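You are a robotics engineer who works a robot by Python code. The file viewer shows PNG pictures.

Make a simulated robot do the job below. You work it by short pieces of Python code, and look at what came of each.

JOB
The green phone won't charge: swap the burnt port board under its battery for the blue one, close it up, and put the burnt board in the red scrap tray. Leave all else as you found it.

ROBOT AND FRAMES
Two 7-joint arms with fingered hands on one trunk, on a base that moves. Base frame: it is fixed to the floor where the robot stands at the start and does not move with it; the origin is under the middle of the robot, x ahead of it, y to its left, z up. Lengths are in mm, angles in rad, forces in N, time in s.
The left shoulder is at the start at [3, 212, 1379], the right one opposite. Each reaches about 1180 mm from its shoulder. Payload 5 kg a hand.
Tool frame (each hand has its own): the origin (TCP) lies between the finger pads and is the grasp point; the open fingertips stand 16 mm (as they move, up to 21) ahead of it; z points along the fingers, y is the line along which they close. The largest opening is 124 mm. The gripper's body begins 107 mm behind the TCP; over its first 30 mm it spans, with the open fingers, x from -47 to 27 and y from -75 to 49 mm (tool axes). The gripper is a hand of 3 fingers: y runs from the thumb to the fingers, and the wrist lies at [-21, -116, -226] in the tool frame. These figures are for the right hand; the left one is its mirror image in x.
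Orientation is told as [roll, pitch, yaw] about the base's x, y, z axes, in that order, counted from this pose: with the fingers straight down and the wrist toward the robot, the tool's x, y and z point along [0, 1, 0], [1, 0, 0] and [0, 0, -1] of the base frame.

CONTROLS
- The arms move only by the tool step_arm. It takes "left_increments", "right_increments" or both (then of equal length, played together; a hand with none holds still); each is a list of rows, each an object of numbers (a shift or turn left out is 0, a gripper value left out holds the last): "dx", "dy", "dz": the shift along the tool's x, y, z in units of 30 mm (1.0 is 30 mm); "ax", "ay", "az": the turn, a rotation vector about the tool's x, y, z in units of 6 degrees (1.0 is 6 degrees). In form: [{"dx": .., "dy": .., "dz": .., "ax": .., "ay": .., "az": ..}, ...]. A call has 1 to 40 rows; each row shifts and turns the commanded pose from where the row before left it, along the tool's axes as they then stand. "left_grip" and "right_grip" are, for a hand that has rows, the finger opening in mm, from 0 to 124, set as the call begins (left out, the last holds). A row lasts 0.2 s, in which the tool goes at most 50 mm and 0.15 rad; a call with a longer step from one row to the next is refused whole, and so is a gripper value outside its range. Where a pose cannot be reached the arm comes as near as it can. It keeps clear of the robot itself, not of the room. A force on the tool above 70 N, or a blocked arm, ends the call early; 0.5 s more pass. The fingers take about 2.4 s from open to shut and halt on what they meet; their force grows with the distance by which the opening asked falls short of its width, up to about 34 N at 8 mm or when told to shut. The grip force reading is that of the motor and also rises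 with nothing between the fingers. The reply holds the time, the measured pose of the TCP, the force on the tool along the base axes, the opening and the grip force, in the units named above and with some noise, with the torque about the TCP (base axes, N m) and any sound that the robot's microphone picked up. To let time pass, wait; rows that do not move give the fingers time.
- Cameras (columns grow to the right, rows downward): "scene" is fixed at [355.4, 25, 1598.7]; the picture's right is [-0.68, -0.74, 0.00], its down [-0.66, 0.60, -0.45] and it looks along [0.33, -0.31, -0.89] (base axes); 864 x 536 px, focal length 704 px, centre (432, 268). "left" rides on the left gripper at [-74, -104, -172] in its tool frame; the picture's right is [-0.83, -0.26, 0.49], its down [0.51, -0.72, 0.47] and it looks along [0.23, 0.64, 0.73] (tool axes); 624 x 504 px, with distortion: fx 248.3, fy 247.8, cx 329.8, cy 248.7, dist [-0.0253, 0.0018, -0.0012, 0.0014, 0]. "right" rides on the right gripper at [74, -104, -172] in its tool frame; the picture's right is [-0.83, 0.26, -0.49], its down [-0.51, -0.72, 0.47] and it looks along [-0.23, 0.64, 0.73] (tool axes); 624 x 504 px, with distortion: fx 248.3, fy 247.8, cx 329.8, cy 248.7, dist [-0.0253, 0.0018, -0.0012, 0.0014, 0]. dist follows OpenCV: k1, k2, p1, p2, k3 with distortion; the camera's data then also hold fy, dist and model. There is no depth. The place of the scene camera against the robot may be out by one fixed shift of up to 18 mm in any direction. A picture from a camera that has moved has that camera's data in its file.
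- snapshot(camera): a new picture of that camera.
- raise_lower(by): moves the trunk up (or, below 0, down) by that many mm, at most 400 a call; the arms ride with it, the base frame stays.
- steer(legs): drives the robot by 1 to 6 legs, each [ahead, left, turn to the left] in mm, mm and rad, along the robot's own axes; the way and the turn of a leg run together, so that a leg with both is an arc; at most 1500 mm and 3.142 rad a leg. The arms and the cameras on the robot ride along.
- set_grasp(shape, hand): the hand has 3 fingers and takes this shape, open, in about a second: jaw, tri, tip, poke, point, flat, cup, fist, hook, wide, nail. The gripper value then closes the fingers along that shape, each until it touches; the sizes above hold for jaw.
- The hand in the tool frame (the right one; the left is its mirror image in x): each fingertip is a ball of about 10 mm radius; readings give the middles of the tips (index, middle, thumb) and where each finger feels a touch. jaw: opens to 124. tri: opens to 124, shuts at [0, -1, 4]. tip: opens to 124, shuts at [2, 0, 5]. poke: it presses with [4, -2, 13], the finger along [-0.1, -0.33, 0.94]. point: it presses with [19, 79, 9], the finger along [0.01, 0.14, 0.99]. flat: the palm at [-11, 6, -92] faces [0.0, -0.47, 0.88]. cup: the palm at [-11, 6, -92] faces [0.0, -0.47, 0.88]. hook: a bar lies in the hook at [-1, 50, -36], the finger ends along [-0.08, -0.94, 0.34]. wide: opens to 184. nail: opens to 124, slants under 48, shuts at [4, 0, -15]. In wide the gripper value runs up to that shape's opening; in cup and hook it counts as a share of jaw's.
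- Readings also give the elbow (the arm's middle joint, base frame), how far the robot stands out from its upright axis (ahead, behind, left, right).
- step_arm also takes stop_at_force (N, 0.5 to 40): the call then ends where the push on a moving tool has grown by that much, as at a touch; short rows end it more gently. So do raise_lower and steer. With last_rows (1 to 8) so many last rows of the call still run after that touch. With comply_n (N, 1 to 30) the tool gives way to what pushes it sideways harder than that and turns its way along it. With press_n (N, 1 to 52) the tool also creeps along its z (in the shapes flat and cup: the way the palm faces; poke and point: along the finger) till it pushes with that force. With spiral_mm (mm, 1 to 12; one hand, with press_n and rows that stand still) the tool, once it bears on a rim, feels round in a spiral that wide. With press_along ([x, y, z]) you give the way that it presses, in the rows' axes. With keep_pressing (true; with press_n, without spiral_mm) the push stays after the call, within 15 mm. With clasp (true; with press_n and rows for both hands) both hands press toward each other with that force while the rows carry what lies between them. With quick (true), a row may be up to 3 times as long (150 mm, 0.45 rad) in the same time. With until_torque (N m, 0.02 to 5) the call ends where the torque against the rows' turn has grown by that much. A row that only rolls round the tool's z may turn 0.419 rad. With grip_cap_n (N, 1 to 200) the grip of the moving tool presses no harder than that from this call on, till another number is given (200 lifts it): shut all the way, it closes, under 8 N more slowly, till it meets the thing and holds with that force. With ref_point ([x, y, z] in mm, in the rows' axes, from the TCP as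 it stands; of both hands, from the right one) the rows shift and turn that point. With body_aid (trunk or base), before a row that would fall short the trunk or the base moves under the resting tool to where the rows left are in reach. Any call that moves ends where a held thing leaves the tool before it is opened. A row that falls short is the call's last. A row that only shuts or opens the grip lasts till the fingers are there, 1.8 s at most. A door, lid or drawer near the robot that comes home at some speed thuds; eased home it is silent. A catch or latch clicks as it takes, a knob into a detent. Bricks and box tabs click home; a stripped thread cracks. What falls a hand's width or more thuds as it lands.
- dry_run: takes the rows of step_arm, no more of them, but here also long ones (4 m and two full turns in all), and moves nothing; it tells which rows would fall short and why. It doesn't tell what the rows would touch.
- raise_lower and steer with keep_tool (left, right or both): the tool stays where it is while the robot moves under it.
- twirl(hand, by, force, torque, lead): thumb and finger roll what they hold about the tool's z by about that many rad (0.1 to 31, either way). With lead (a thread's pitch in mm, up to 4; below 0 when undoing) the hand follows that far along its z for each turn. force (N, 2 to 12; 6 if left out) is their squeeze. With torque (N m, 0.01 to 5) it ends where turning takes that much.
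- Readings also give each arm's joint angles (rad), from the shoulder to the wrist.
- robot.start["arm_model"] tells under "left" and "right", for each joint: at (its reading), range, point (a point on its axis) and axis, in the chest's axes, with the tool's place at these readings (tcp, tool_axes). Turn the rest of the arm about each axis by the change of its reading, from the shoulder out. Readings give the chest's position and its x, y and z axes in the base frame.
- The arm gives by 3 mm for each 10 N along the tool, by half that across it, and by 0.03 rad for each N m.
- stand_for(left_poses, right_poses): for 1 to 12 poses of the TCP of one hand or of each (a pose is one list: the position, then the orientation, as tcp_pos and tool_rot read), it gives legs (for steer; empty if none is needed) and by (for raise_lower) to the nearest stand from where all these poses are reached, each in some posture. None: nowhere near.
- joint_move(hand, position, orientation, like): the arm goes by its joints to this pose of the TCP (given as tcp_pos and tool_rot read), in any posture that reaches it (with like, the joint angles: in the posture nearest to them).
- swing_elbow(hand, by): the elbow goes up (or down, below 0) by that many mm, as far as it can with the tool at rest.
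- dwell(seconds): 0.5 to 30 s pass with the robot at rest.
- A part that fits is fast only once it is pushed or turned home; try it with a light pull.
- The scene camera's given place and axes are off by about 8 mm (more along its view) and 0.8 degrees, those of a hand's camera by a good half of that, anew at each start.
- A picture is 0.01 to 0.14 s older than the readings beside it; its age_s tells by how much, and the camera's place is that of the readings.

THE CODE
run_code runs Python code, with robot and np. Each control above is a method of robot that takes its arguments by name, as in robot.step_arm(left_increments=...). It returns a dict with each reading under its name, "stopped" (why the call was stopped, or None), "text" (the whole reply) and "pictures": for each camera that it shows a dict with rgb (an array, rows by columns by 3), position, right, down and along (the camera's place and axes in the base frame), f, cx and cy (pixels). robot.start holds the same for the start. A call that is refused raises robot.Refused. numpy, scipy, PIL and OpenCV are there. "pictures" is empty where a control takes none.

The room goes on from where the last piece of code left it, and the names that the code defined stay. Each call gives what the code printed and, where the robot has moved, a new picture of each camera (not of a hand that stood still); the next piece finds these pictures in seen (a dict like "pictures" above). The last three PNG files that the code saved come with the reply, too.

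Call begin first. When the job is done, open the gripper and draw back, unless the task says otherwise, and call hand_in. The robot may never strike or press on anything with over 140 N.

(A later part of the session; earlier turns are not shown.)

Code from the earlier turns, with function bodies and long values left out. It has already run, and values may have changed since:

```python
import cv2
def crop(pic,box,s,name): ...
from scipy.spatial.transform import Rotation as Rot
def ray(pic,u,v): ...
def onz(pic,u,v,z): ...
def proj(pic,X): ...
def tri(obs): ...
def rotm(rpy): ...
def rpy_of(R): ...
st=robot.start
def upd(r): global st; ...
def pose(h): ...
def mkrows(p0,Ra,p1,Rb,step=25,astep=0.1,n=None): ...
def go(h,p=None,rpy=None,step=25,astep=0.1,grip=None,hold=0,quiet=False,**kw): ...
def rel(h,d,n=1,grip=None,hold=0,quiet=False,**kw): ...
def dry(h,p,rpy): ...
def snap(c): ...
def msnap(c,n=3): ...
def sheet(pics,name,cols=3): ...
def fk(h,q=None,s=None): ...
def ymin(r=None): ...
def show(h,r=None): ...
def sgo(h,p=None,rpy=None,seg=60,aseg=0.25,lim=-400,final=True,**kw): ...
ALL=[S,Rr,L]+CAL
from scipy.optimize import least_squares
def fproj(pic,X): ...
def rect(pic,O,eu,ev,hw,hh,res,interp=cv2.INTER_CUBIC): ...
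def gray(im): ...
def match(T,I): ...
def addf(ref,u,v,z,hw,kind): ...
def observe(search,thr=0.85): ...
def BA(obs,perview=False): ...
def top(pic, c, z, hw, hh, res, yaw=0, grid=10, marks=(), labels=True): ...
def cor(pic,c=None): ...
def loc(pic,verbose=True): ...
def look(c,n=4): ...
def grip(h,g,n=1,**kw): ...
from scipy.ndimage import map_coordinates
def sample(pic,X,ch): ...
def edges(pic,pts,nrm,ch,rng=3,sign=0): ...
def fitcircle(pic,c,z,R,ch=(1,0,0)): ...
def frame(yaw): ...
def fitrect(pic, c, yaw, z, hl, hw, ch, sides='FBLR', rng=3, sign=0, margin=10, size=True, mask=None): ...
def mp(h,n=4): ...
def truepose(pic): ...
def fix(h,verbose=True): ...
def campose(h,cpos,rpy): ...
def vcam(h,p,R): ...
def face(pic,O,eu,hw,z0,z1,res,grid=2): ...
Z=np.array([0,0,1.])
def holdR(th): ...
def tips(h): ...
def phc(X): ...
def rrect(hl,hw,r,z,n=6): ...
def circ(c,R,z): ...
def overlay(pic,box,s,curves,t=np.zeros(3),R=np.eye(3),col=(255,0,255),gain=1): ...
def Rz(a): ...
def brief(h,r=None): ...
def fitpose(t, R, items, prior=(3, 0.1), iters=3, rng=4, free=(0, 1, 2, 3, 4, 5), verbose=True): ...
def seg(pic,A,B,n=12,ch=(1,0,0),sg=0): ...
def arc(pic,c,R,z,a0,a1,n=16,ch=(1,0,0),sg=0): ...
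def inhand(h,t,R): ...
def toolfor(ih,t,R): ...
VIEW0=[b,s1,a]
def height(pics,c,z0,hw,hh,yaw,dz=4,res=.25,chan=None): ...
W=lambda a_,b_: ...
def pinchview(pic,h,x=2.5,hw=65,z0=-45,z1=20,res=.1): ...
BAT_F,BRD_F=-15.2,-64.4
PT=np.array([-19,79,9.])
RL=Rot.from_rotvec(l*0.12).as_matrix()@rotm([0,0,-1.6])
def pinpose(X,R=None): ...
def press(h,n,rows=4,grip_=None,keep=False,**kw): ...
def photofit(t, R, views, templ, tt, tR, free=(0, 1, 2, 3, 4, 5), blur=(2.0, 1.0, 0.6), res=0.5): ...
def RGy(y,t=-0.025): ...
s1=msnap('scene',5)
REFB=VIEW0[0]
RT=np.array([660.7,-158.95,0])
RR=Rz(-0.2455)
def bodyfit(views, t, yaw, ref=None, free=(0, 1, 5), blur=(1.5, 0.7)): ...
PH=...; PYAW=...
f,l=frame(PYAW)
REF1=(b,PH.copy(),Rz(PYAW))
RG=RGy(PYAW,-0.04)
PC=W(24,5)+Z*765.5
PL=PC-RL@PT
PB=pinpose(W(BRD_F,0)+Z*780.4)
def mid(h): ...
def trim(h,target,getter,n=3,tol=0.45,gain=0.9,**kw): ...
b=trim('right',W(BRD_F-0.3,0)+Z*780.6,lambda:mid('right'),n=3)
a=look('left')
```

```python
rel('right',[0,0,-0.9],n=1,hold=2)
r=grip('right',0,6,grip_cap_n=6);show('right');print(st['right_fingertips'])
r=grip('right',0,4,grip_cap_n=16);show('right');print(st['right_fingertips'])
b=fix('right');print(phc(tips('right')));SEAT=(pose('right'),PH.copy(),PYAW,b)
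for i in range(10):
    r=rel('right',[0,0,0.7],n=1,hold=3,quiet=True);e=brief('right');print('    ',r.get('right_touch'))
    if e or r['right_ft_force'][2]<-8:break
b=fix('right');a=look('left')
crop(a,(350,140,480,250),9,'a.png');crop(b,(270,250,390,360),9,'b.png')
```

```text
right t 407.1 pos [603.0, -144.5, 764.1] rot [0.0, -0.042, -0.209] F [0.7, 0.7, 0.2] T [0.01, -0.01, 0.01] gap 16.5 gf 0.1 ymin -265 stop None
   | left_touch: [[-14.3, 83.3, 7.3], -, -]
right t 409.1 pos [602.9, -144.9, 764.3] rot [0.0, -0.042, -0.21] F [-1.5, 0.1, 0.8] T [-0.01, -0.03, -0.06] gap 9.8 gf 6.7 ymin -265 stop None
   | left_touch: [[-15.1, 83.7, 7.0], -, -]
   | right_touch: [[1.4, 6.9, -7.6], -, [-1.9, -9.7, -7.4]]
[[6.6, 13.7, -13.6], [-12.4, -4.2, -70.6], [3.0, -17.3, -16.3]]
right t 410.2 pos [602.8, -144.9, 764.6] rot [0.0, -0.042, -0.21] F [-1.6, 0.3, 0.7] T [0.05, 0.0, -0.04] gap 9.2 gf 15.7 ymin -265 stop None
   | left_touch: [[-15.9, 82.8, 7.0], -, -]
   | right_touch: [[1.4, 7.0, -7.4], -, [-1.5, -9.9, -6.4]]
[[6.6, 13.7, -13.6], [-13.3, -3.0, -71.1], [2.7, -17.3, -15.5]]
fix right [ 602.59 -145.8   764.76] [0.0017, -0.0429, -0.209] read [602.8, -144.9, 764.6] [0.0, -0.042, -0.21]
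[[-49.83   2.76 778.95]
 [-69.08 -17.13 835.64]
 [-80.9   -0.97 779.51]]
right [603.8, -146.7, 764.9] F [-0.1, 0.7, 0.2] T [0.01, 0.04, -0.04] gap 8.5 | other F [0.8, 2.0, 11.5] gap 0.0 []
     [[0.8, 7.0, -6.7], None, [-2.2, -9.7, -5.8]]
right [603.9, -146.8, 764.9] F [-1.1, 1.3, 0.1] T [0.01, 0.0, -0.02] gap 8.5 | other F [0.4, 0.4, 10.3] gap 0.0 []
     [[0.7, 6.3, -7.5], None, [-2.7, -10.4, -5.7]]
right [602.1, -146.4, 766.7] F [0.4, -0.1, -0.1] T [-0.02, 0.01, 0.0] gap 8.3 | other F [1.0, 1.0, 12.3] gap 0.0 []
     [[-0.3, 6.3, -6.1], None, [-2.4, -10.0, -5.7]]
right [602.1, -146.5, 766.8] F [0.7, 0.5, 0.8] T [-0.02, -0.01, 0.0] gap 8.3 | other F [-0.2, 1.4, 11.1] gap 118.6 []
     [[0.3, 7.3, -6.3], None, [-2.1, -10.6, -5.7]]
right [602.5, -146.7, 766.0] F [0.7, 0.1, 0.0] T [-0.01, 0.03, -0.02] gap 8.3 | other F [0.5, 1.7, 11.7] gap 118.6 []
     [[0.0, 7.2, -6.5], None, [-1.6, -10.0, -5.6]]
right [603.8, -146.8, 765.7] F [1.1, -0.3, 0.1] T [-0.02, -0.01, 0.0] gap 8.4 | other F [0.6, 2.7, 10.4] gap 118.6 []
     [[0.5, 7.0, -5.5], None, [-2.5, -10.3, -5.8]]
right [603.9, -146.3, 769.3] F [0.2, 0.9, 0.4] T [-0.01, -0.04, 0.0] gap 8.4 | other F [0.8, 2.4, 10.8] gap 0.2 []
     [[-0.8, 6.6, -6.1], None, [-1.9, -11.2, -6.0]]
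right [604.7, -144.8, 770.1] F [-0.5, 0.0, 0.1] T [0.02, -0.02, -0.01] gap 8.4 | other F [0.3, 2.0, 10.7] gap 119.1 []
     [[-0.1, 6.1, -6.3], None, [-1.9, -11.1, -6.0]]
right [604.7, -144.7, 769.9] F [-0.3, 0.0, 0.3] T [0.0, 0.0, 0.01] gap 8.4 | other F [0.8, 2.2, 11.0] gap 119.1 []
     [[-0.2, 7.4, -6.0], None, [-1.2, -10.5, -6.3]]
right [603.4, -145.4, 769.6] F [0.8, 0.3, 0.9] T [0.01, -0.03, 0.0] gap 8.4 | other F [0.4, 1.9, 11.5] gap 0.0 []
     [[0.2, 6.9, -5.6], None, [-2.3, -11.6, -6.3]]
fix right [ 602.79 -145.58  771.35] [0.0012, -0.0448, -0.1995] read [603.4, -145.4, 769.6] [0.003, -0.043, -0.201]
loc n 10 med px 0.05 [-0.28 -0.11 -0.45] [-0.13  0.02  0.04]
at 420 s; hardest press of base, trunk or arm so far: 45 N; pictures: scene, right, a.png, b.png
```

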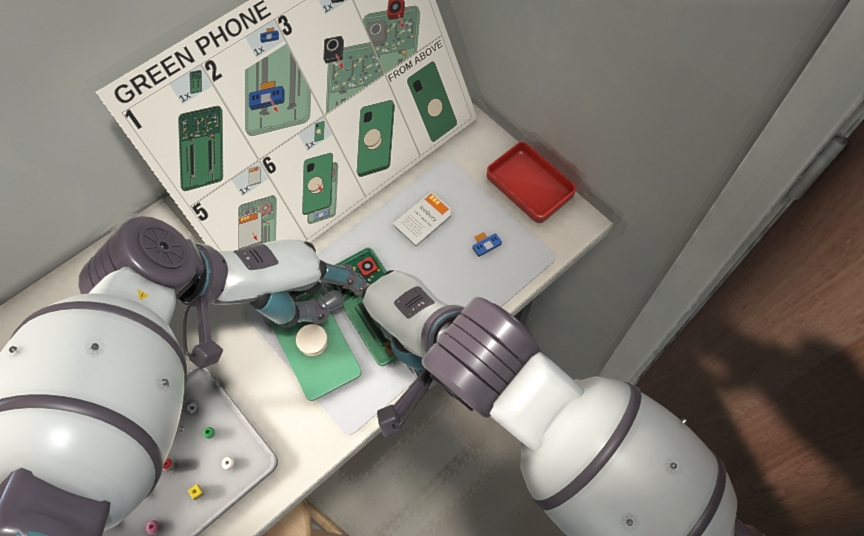

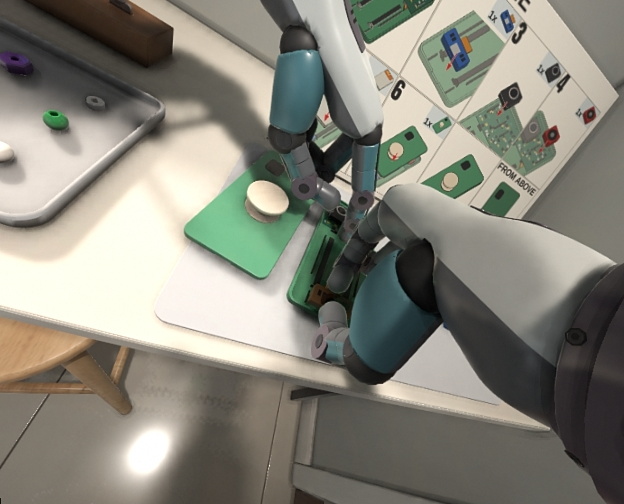

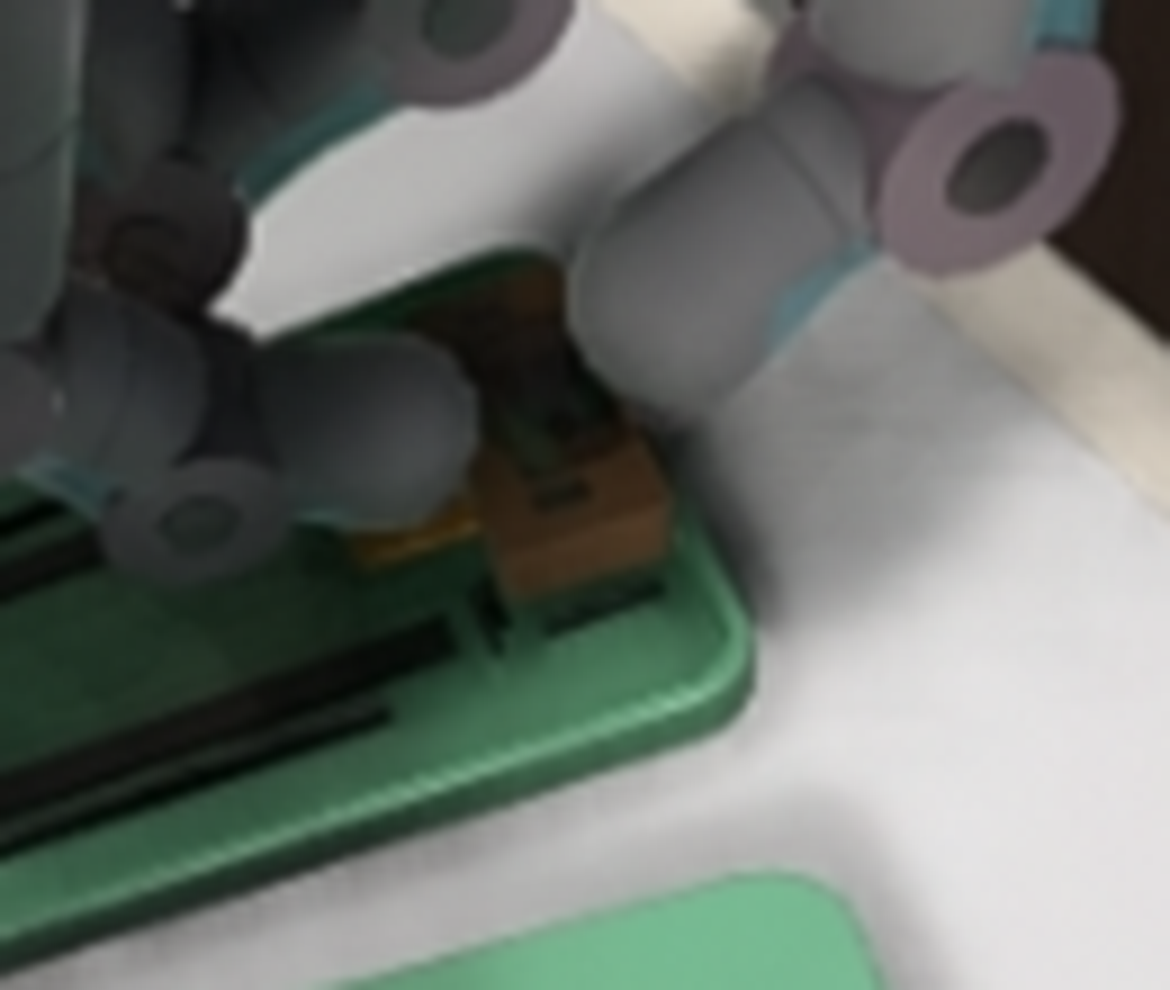

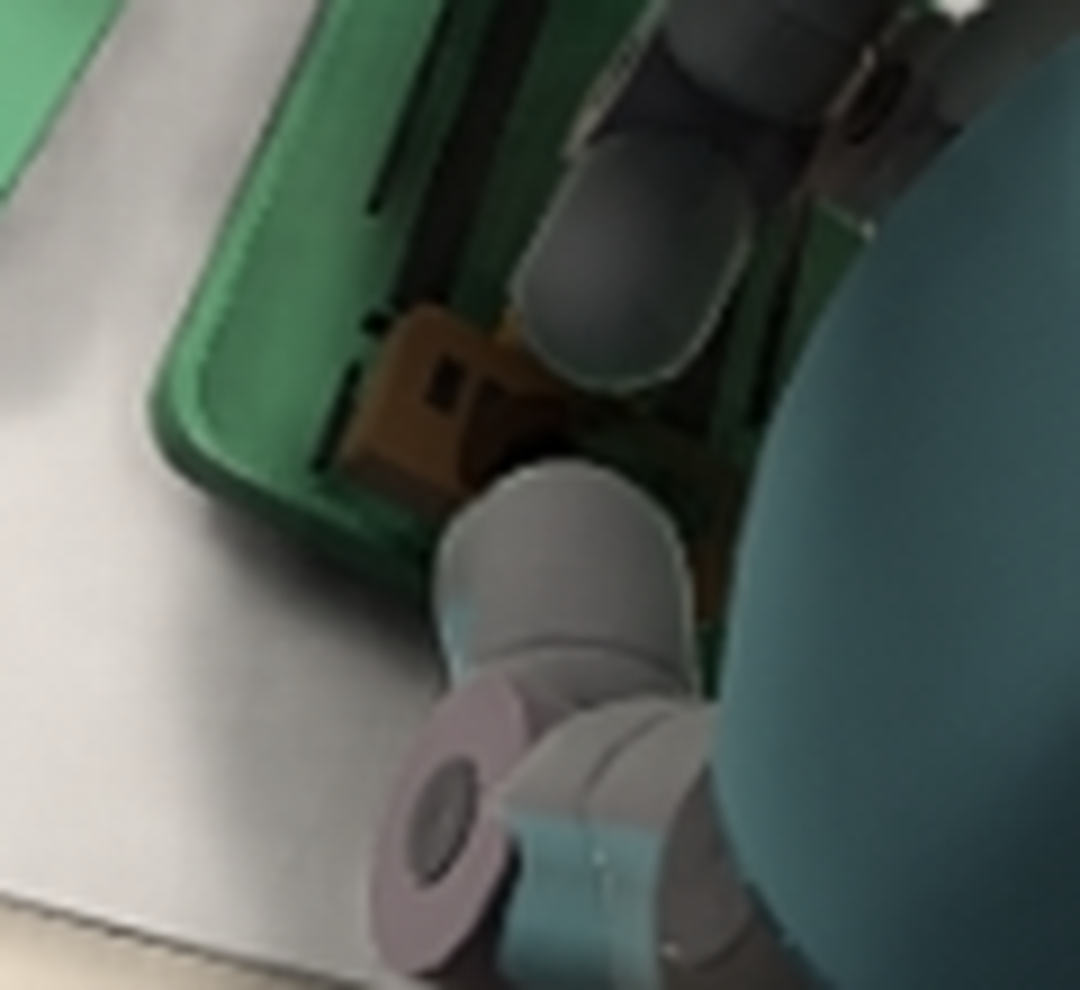

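```python
rel('right',[0,0,30],n=6,hold=1)
rel('left',[0,0,8],n=8,hold=1)
rel('left',[0,0,60],n=5)
sgo('left',[690,10,880],[0,-0.4,-0.8])
s1=msnap('scene',4);a=look('left')
print(height([s1,ALL[8],ALL[14]],[657,-398],782,6,30,0,dz=8))
sheet([top(s1,[657,-435],782,60,75,0.25,0),top(ALL[8],[657,-435],782,60,75,0.25,0),top(ALL[5],[657,-435],782,60,75,0.25,0),top(s1,[657,-435],761,60,75,0.25,0)],'a.png',4)
```

```text
right t 421.8 pos [603.6, -145.5, 801.0] rot [0.001, -0.046, -0.2] F [0.5, -1.0, 0.5] T [-0.05, 0.0, 0.02] gap 8.3 gf 16.1 ymin -270 stop None
   | left_touch: [[-15.9, 83.0, 6.9], -, -]
   | right_touch: [[0.4, 7.4, -6.3], -, [-2.3, -9.4, -6.2]]
left t 424.1 pos [709.9, -79.1, 774.9] rot [-0.122, 0.018, -1.603] F [0.9, -1.6, 2.3] T [-0.22, 0.06, 0.06] gap 119.1 gf 0.1 ymin -271 stop None
   | left_touch: [[-16.9, 75.2, 7.0], -, -]
   | right_touch: [[1.5, 7.4, -5.8], -, [-1.5, -10.0, -6.2]]
left t 426.3 pos [708.0, -79.8, 834.2] rot [-0.12, 0.023, -1.602] F [-0.3, 0.3, -0.2] T [-0.01, 0.03, -0.04] gap 0.1 gf 0.1 ymin -271 stop None
   | right_touch: [[0.9, 7.4, -6.0], -, [-1.7, -10.4, -6.3]]
left t 431.9 pos [687.0, 9.6, 880.0] rot [-0.001, -0.405, -0.8] F [0.6, 0.0, -1.3] T [-0.01, 0.01, 0.01] gap 0.1 gf 0.0 ymin -271 stop None
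   | right_touch: [[1.4, 7.1, -5.6], -, [-1.7, -10.0, -4.8]]
loc n 23 med px 0.03 [-0.53  0.09  0.33] [-0.07  0.06  0.01]
(np.float64(774.0), np.float32(0.816))
at 432 s; hardest press of base, trunk or arm so far: 45 N; pictures: scene, right, left, a.png
```

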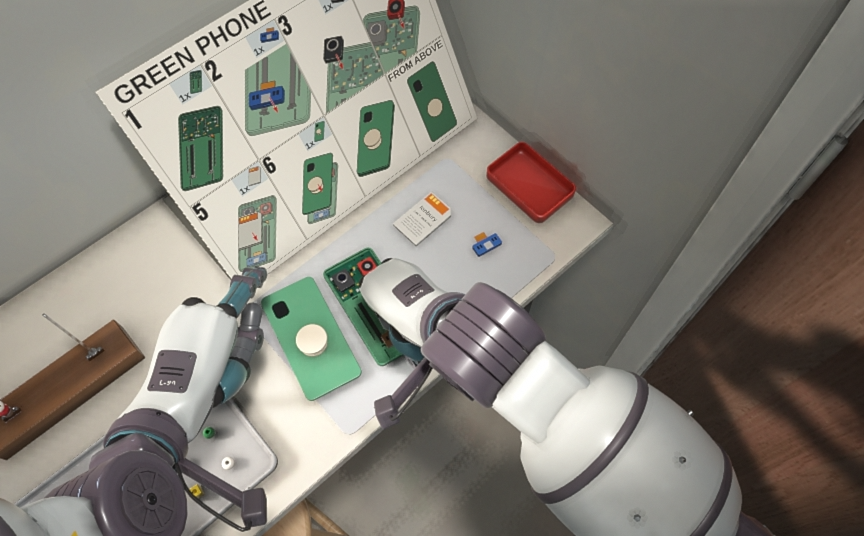

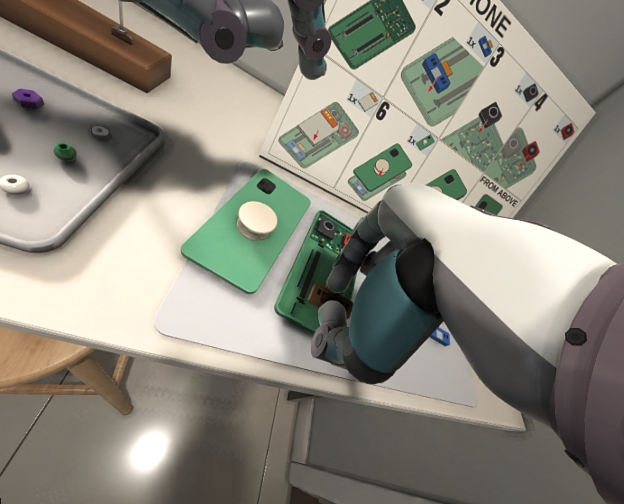

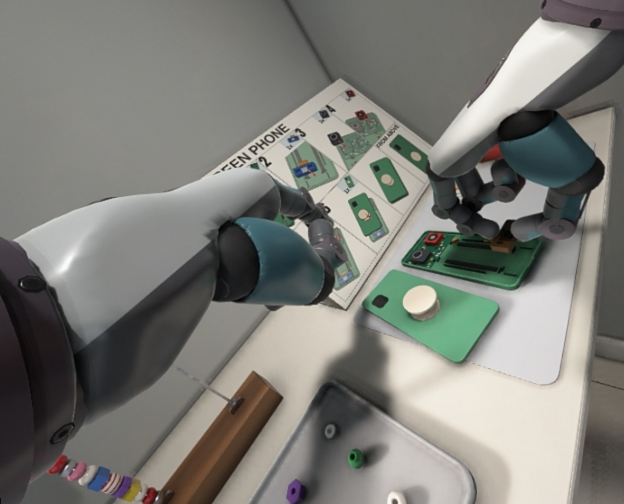

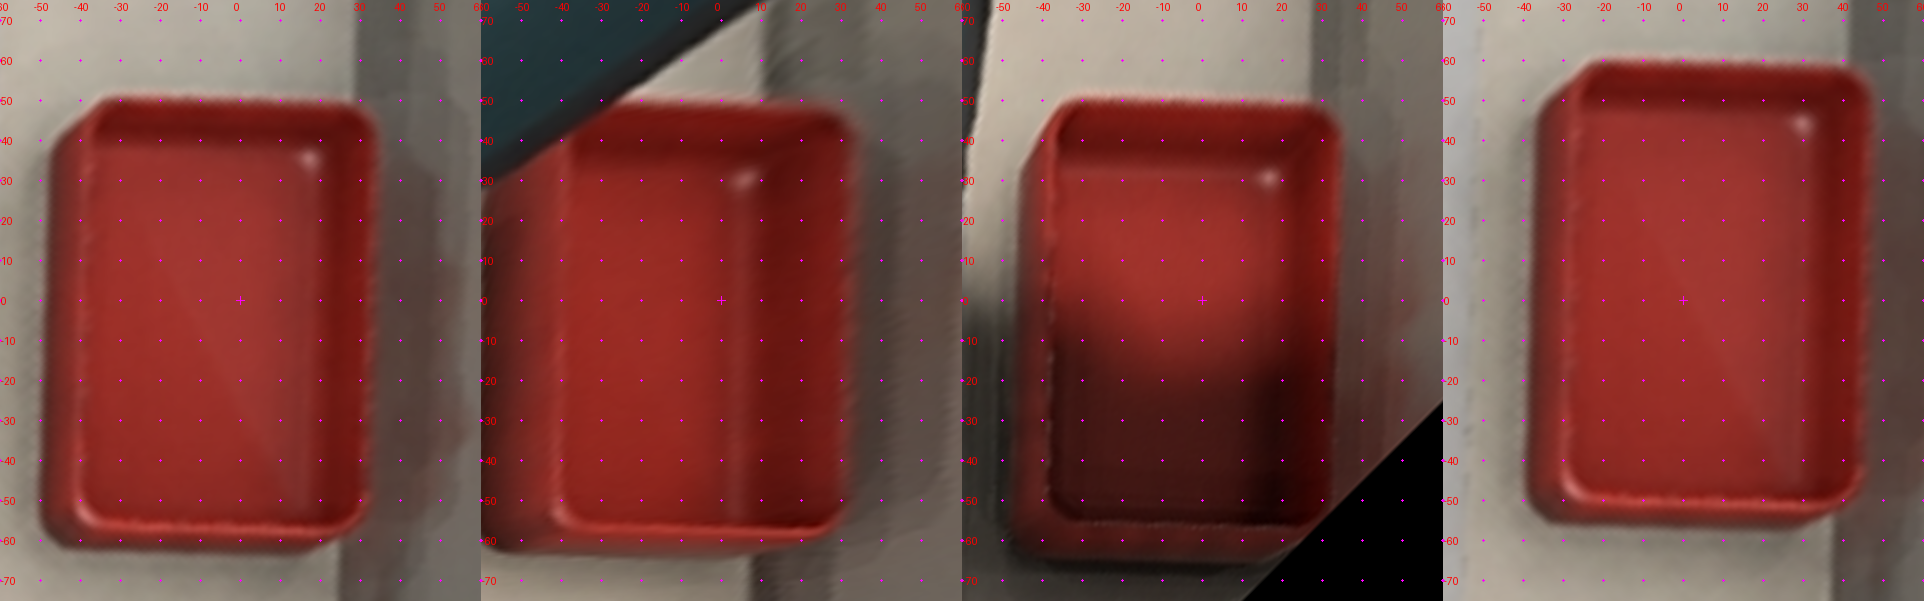

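```python
RT_=Rot.from_euler('x',-0.17).as_matrix()@RGy(-0.2,-0.04)
sgo('right',[630,-280,830],RT_)
sgo('right',[655,-380,820],RT_,seg=40)
print(fk('right')[3:])
sgo('right',[656,-410,805],RT_,seg=15,stop_at_force=4)
b=fix('right');print(tips('right'))
```

```text
right t 435.5 pos [629.5, -280.3, 830.2] rot [-0.166, -0.071, -0.192] F [-0.2, 1.0, -1.2] T [0.02, 0.0, 0.0] gap 7.5 gf 16.0 ymin -355 stop None
   | right_touch: [[1.5, 6.5, -6.2], -, [-1.1, -9.9, -4.8]]
right t 438.3 pos [655.5, -379.5, 820.9] rot [-0.165, -0.07, -0.191] F [-0.4, -0.5, 0.5] T [-0.01, 0.01, 0.0] gap 7.5 gf 16.1 ymin -425 stop None
   | right_touch: [[0.9, 7.7, -6.8], -, [-2.7, -10.0, -5.7]]
[[  93.65 -315.39  964.23]
 [ 238.23 -334.09  966.85]
 [ 529.95 -337.95 1037.92]
 [ 564.08 -351.88  997.15]
 [ 656.31 -378.61  820.94]]
tuck -409 [116.8, -220.3, 931.8]
right t 442.4 pos [655.8, -411.8, 804.8] rot [-0.172, -0.079, -0.191] F [0.5, 0.8, 0.1] T [-0.01, 0.02, -0.03] gap 7.4 gf 15.9 ymin -441 stop None
   | right_touch: [[-0.3, 7.2, -6.6], -, [-1.8, -10.4, -4.8]]
fix right [ 655.73 -410.58  805.39] [-0.1709, -0.0766, -0.1896] read [655.8, -411.8, 804.8] [-0.172, -0.079, -0.191]
[[ 669.83 -404.63  818.63]
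 [ 647.17 -409.97  877.27]
 [ 639.9  -401.64  819.45]]
at 442 s; hardest press of base, trunk or arm so far: 45 N; pictures: scene, right
```

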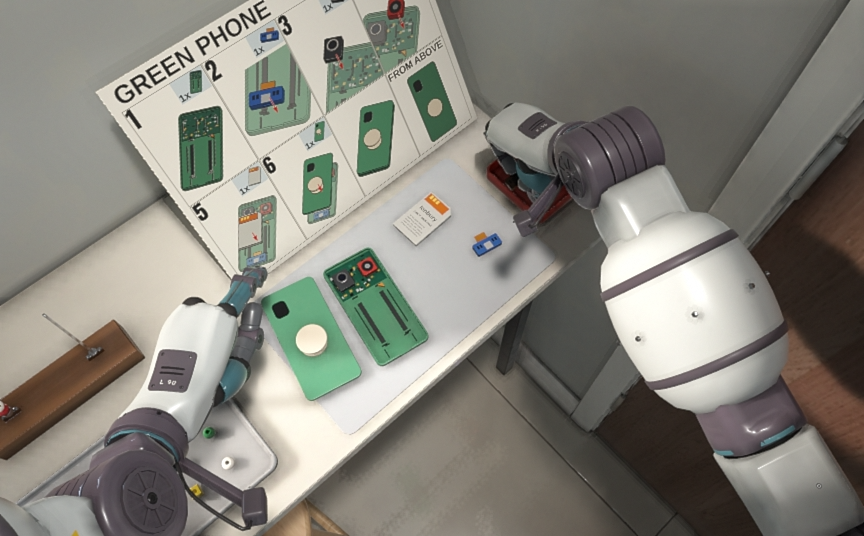

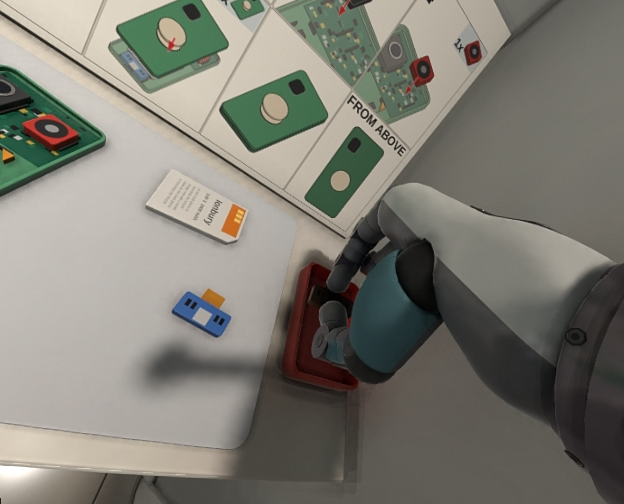

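```python
BLUEV=[b]
rel('right',[2,-19,-12],n=8,hold=1,stop_at_force=4)
b=fix('right');print(tips('right'))
if ymin()>-468:
    rel('right',[0,0,-25],n=14,hold=1,stop_at_force=3.5)
    b=fix('right');print(tips('right'))
crop(b,(250,230,400,400),6,'b.png')
```

```text
right t 444.6 pos [656.4, -430.0, 793.3] rot [-0.172, -0.079, -0.189] F [0.5, 0.0, -0.2] T [-0.02, 0.0, 0.02] gap 7.4 gf 15.7 ymin -460 stop None
   | right_touch: [[-0.3, 7.3, -5.5], -, [-1.6, -10.0, -5.5]]
fix right [ 656.26 -430.03  795.08] [-0.17, -0.0753, -0.1883] read [656.4, -430.0, 793.3] [-0.172, -0.079, -0.189]
[[ 670.37 -424.07  808.32]
 [ 647.77 -429.51  866.97]
 [ 640.44 -421.13  809.17]]
right t 447.8 pos [658.1, -432.1, 768.6] rot [-0.172, -0.079, -0.189] F [0.2, 0.6, -0.8] T [0.02, -0.02, 0.01] gap 7.4 gf 15.5 ymin -460 stop None
   | right_touch: [[0.3, 7.4, -5.4], -, [-2.0, -10.2, -5.8]]
fix right [ 657.52 -430.42  769.47] [-0.1707, -0.0772, -0.1865] read [658.1, -432.1, 768.6] [-0.172, -0.079, -0.189]
[[ 671.59 -424.42  782.72]
 [ 648.91 -429.84  841.35]
 [ 641.66 -421.53  783.52]]
at 448 s; hardest press of base, trunk or arm so far: 45 N; pictures: scene, right, b.png
```

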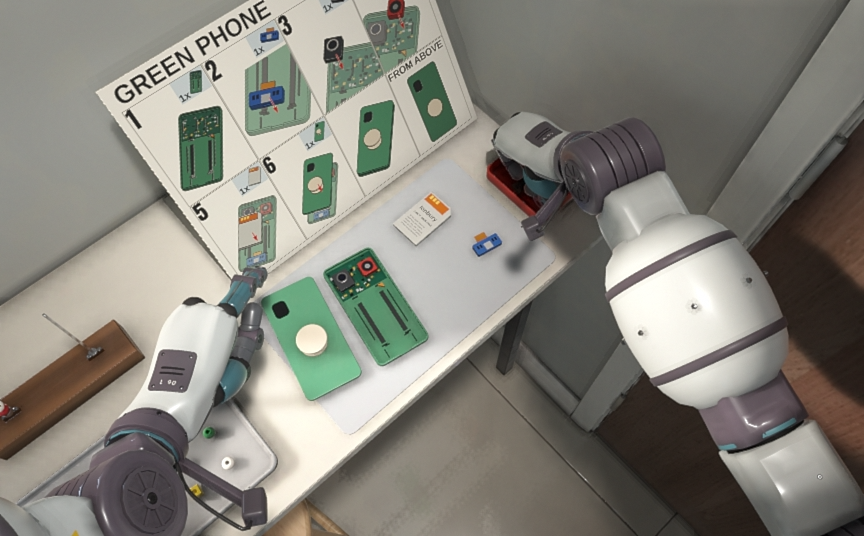

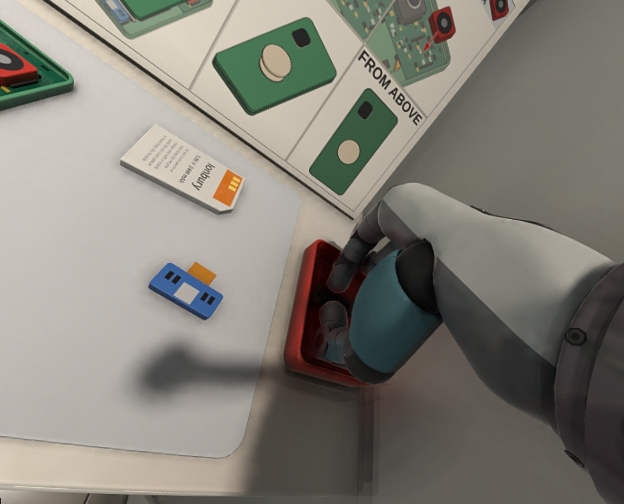

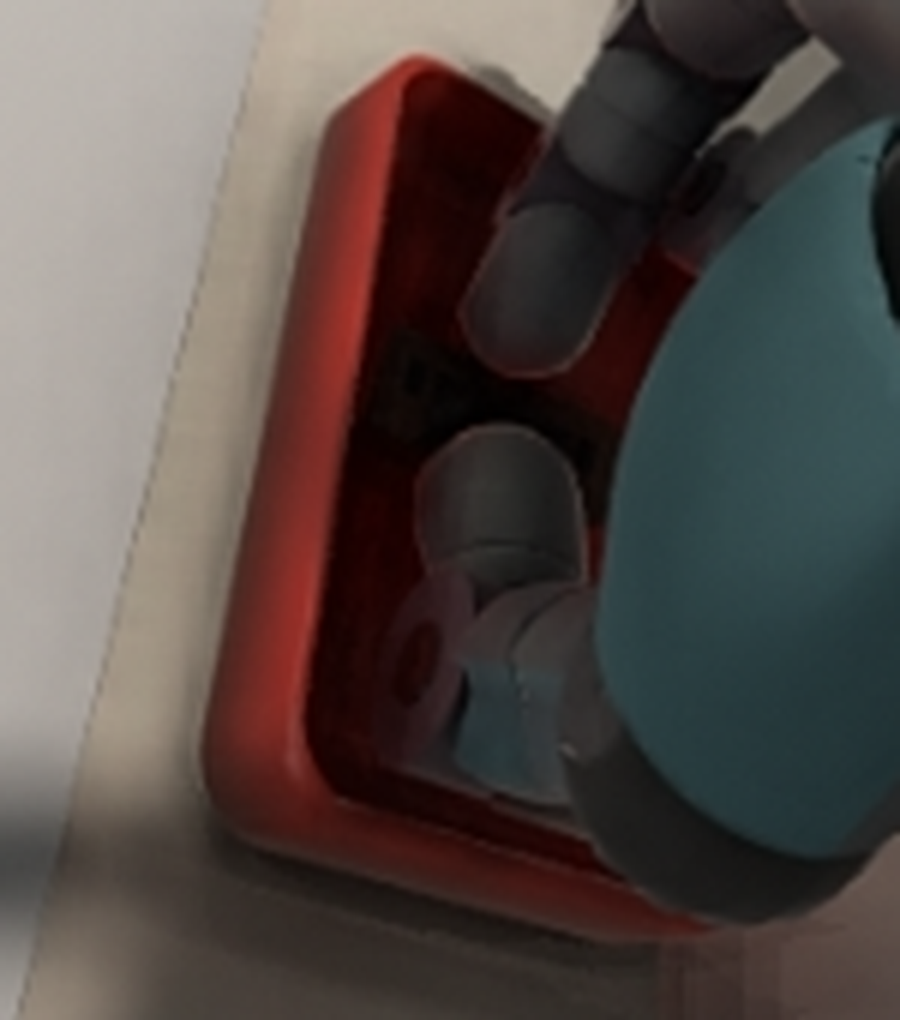

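```python
BLUEV.append(b)
rel('right',[0,0,-3],n=4,hold=1,stop_at_force=3.5)
r=grip('right',17,4);show('right')
rel('right',[0,3,40],n=10,hold=1,stop_at_force=4)
rel('right',[0,50,15],n=5)
sgo('right',[640,-335,825],RGy(-0.22,-0.04))
b=fix('right');s1=msnap('scene',4)
crop(b,(330,260,480,420),6,'b.png')
for v in BLUEV+[ALL[4],ALL[0]]: print(fitrect(v,[627.5,-321.7],-0.22,768,8.2,18.7,(-1,0,1),margin=3,rng=1.5))
print(height(BLUEV+[ALL[4],ALL[0],ALL[22]],[627.5,-321.7],768,15,6,-0.22))
sheet([top(v,[627.5,-321.7],768,26,24,0.08,-0.22,grid=5) for v in BLUEV],'a.png',2)
```

```text
right t 448.9 pos [658.3, -431.0, 766.6] rot [-0.172, -0.079, -0.191] F [0.9, -1.4, 2.3] T [0.07, 0.0, 0.01] gap 8.0 gf 15.8 ymin -460 stop None
   | right_touch: [[1.6, 6.1, -6.0], -, [-1.7, -9.8, -6.0]]
right t 450.8 pos [658.0, -431.0, 766.0] rot [-0.172, -0.079, -0.191] F [0.2, -0.8, 1.0] T [0.02, 0.03, 0.0] gap 17.4 gf 0.1 ymin -462 stop None
   | right_touch: [-, -, [-2.3, -57.2, -20.4]]
right t 453.2 pos [657.6, -429.1, 806.0] rot [-0.172, -0.079, -0.189] F [0.1, 0.5, 0.4] T [0.06, -0.03, -0.02] gap 17.8 gf 0.0 ymin -460 stop None
right t 454.6 pos [658.7, -378.3, 820.7] rot [-0.173, -0.079, -0.191] F [0.3, 0.1, -0.2] T [-0.01, 0.01, -0.01] gap 17.8 gf 0.1 ymin -410 stop None
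right t 455.8 pos [638.3, -336.1, 826.0] rot [-0.002, -0.037, -0.223] F [0.9, -0.2, -0.4] T [0.04, 0.02, 0.0] gap 17.8 gf 0.1 ymin -384 stop None
fix right [ 638.58 -334.83  826.26] [-0.0012, -0.0385, -0.2243] read [638.3, -336.1, 826.0] [-0.002, -0.037, -0.223]
(array([ 627.38, -321.4 ]), np.float64(-0.2218), np.float64(8.41), np.float64(18.92), 'mad 0.05')
(array([ 627.19, -321.85]), np.float64(-0.2183), np.float64(8.36), np.float64(18.95), 'mad 0.03')
(array([ 627.03, -321.45]), np.float64(-0.2114), np.float64(8.99), np.float64(19.0), 'mad 0.07')
(array([ 627.13, -320.83]), np.float64(-0.2401), np.float64(9.04), np.float64(19.05), 'mad 0.11')
(np.float64(768.0), np.float32(0.922))
at 456 s; hardest press of base, trunk or arm so far: 45 N; pictures: scene, right, b.png, a.png
```

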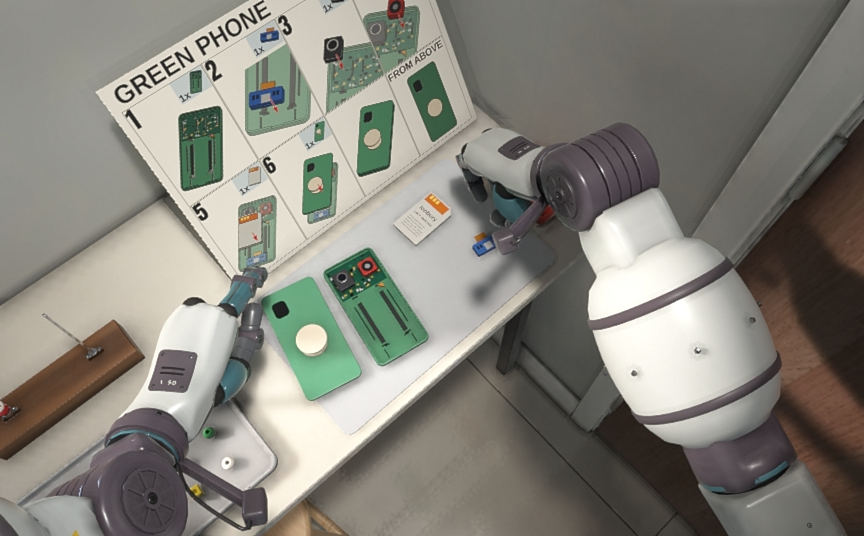

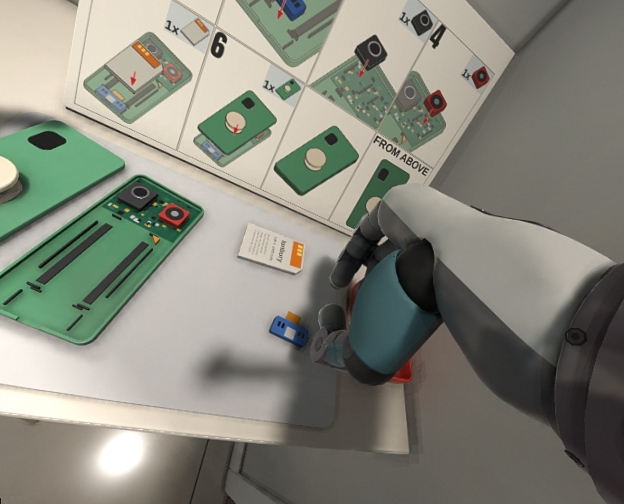

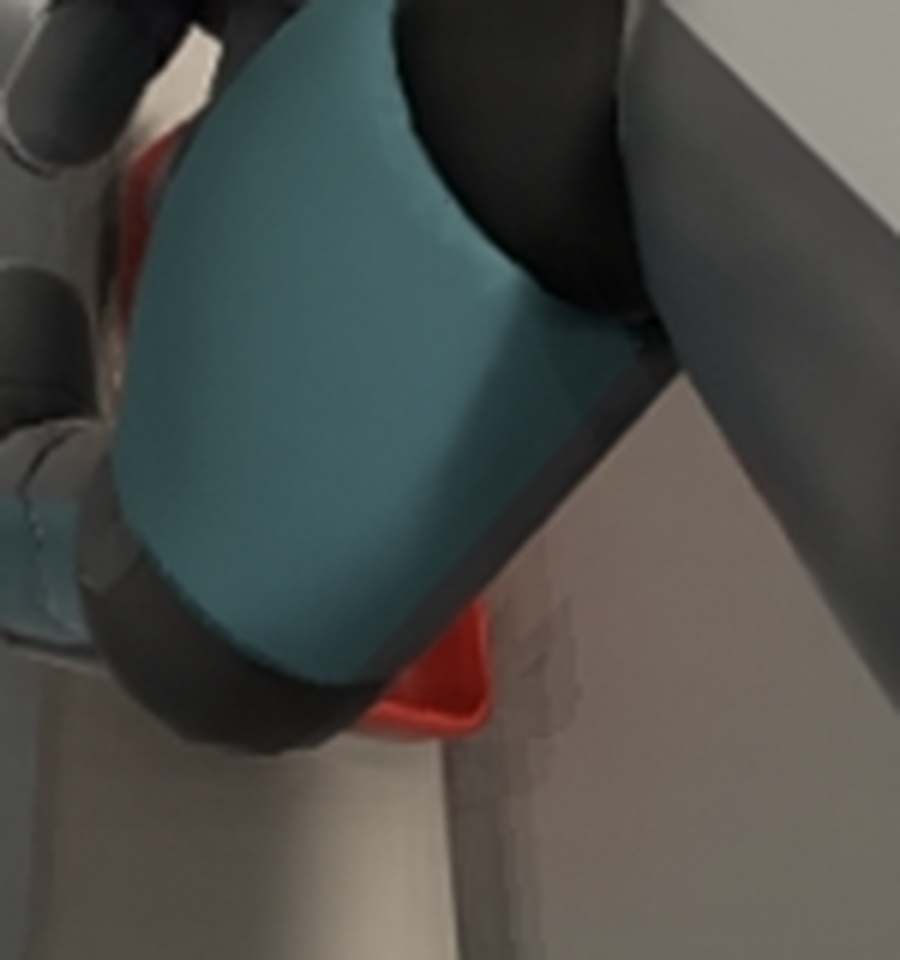

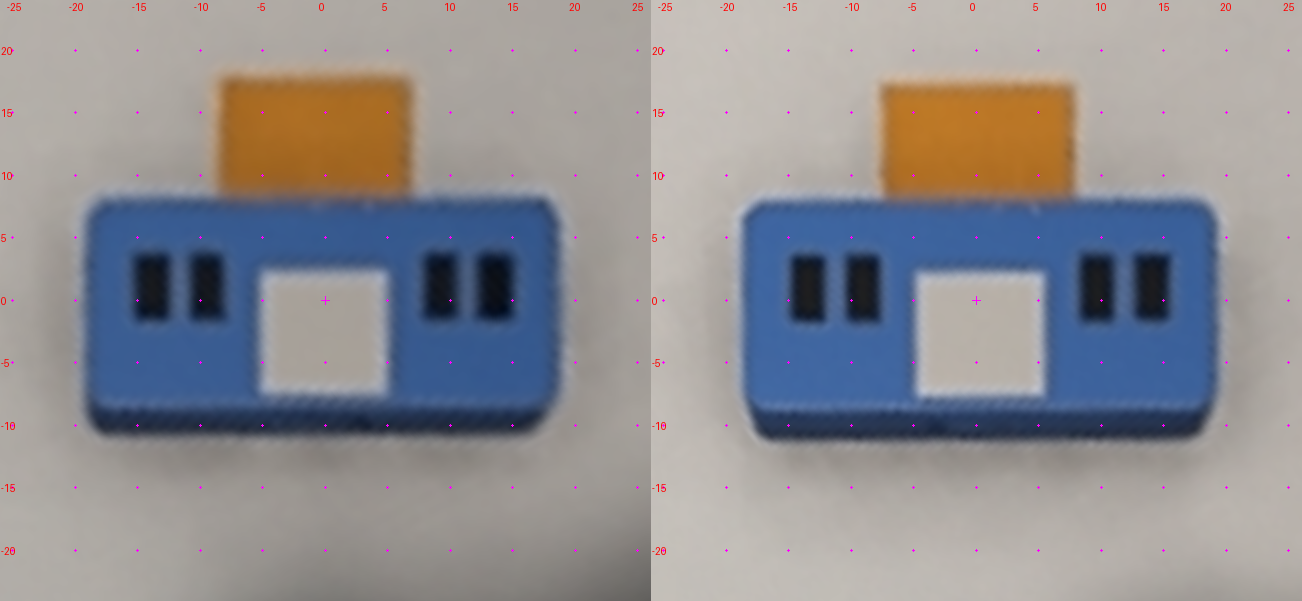

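```python
upd(robot.set_grasp(shape='tip',hand='left'));grip('left',8,4)
tgt=np.array([W(-64,19)+Z*768,W(-64,-19)+Z*768,W(-76,30)+Z*765,W(-64,0)+Z*800,W(20,0)+Z*770])
for cpos,rpy in [([545,-35,865],[0,-0.7,-0.7]),([545,-35,865],[0,-0.75,-0.85]),([550,-40,865],[0.1,-0.75,-0.9]),([540,-40,870],[0,-0.7,-0.75])]:
    p,R=campose('left',cpos,rpy);print(cpos,rpy,p,phc(p),'wrist',p+R@[21,-116,-226],fproj(vcam('left',p,R),tgt).round().tolist())
```

```text
[545, -35, 865] [0, -0.7, -0.7] [ 734.17 -102.84  802.21] [[ 57.2   64.95 802.21]] wrist [568.48  64.17 900.33] [[532.0, 337.0], [577.0, 285.0], [551.0, 372.0], [527.0, 253.0], [431.0, 285.0]]
[545, -35, 865] [0, -0.75, -0.85] [ 723.82 -132.53  811.7 ] [[ 53.07  33.78 811.7 ]] wrist [581.91  60.83 897.99] [[504.0, 364.0], [539.0, 310.0], [525.0, 398.0], [492.0, 281.0], [406.0, 314.0]]
[550, -40, 865] [0.1, -0.75, -0.9] [ 733.38 -131.87  817.43] [[ 62.3   36.36 817.43]] wrist [583.14  54.77 904.43] [[535.0, 364.0], [568.0, 303.0], [562.0, 403.0], [515.0, 275.0], [421.0, 314.0]]
[540, -40, 870] [0, -0.7, -0.75] [ 725.54 -117.21  807.21] [[ 51.66  49.13 807.21]] wrist [568.41  57.87 905.33] [[507.0, 355.0], [549.0, 303.0], [524.0, 390.0], [501.0, 275.0], [415.0, 300.0]]
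at 460 s; hardest press of base, trunk or arm so far: 45 N; pictures: scene, left
```

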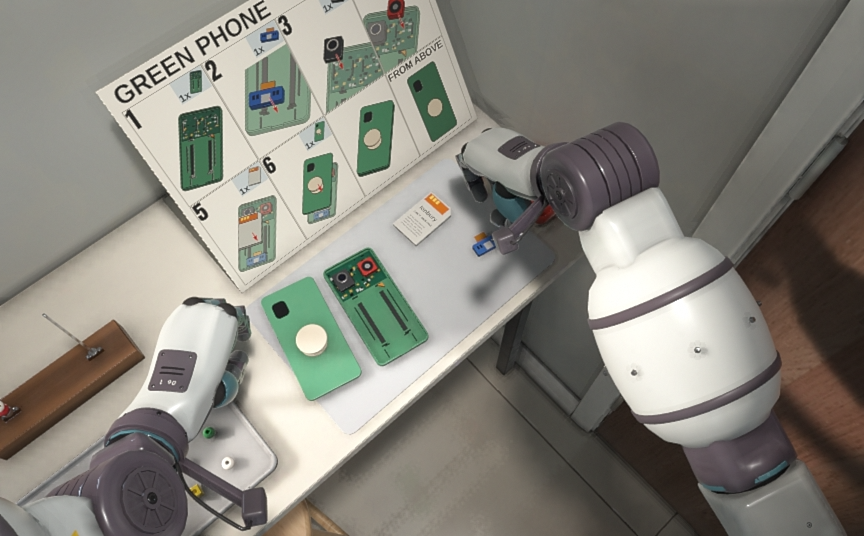

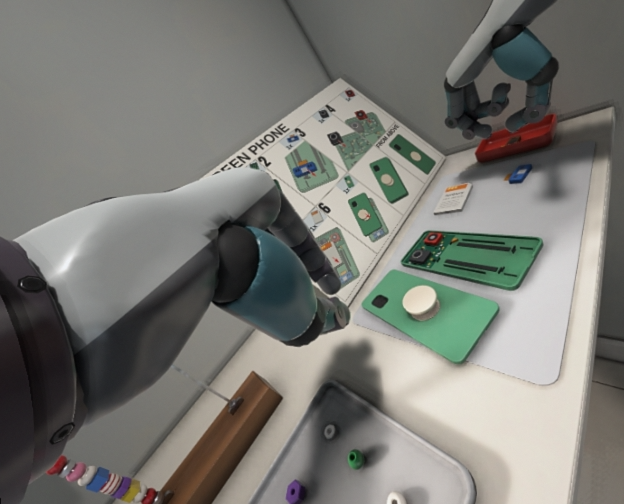

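```python
OBS_RPY=[0.05,-0.8,-0.8];OBS_P,_=campose('left',[550,-32,865],OBS_RPY);print(OBS_P)
sgo('left',OBS_P+[-20,30,50],OBS_RPY)
sgo('left',OBS_P,OBS_RPY,stop_at_force=4);print(fk('left')[3:])
a=look('left',6)
sgo('right',[690,-275,815],[0,0,-0.25])
b=fix('right');b=look('right',6)
PH,PYAW=bodyfit([(b,(26,36,-30,30),765.5),(b,(42,61,-25,28),772),(b,(-42,22,-30,30),766)],PH,PYAW,REF1);f,l=frame(PYAW)
bodyfit([(a,(-42,10,-30,30),766.5)],PH,PYAW,REF1)
REF2=(b,PH.copy(),Rz(PYAW));REF2L=(a,PH.copy(),Rz(PYAW))
crop(a,(430,250,624,420),8,'a.png')
sheet([top(p_,W(-60,0),z,42,22,0.07,PYAW,grid=5) for p_,z in ((b,766),(a,766))],'b.png',1)
```

```text
[ 739.32 -114.46  823.91]
left t 462.3 pos [719.0, -85.4, 874.2] rot [0.048, -0.807, -0.804] F [0.2, 1.0, -0.2] T [0.01, 0.0, 0.0] gap 7.0 gf 0.2 ymin -384 stop None
left t 465.5 pos [740.6, -114.6, 824.2] rot [0.049, -0.798, -0.797] F [-0.1, 1.0, 0.7] T [0.0, 0.0, 0.02] gap 7.0 gf 0.1 ymin -384 stop None
[[ 425.57  389.34 1160.53]
 [ 494.7   297.66 1070.71]
 [ 577.27   66.22  898.04]
 [ 616.97   28.74  891.18]
 [ 739.8  -114.62  823.25]]
loc n 19 med px 0.04 [-0.95 -0.45 -0.43] [0.04 0.04 0.02]
right t 467.6 pos [691.5, -275.3, 815.8] rot [0.002, 0.003, -0.248] F [-0.5, -0.7, -0.1] T [0.01, -0.01, -0.03] gap 17.8 gf 0.0 ymin -335 stop None
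fix right [ 689.98 -275.08  816.04] [0.0019, 0.002, -0.247] read [691.5, -275.3, 815.8] [0.002, 0.003, -0.248]
loc n 16 med px 0.05 [-0.79 -0.09  0.9 ] [-0.02  0.15 -0.06]
fit [ 664.74 -155.48    0.  ] yaw -0.2011 rms 0.07
fit [ 664.24 -154.24    0.  ] yaw -0.2063 rms 0.63
at 468 s; hardest press of base, trunk or arm so far: 45 N; pictures: scene, right, left, a.png, b.png
```

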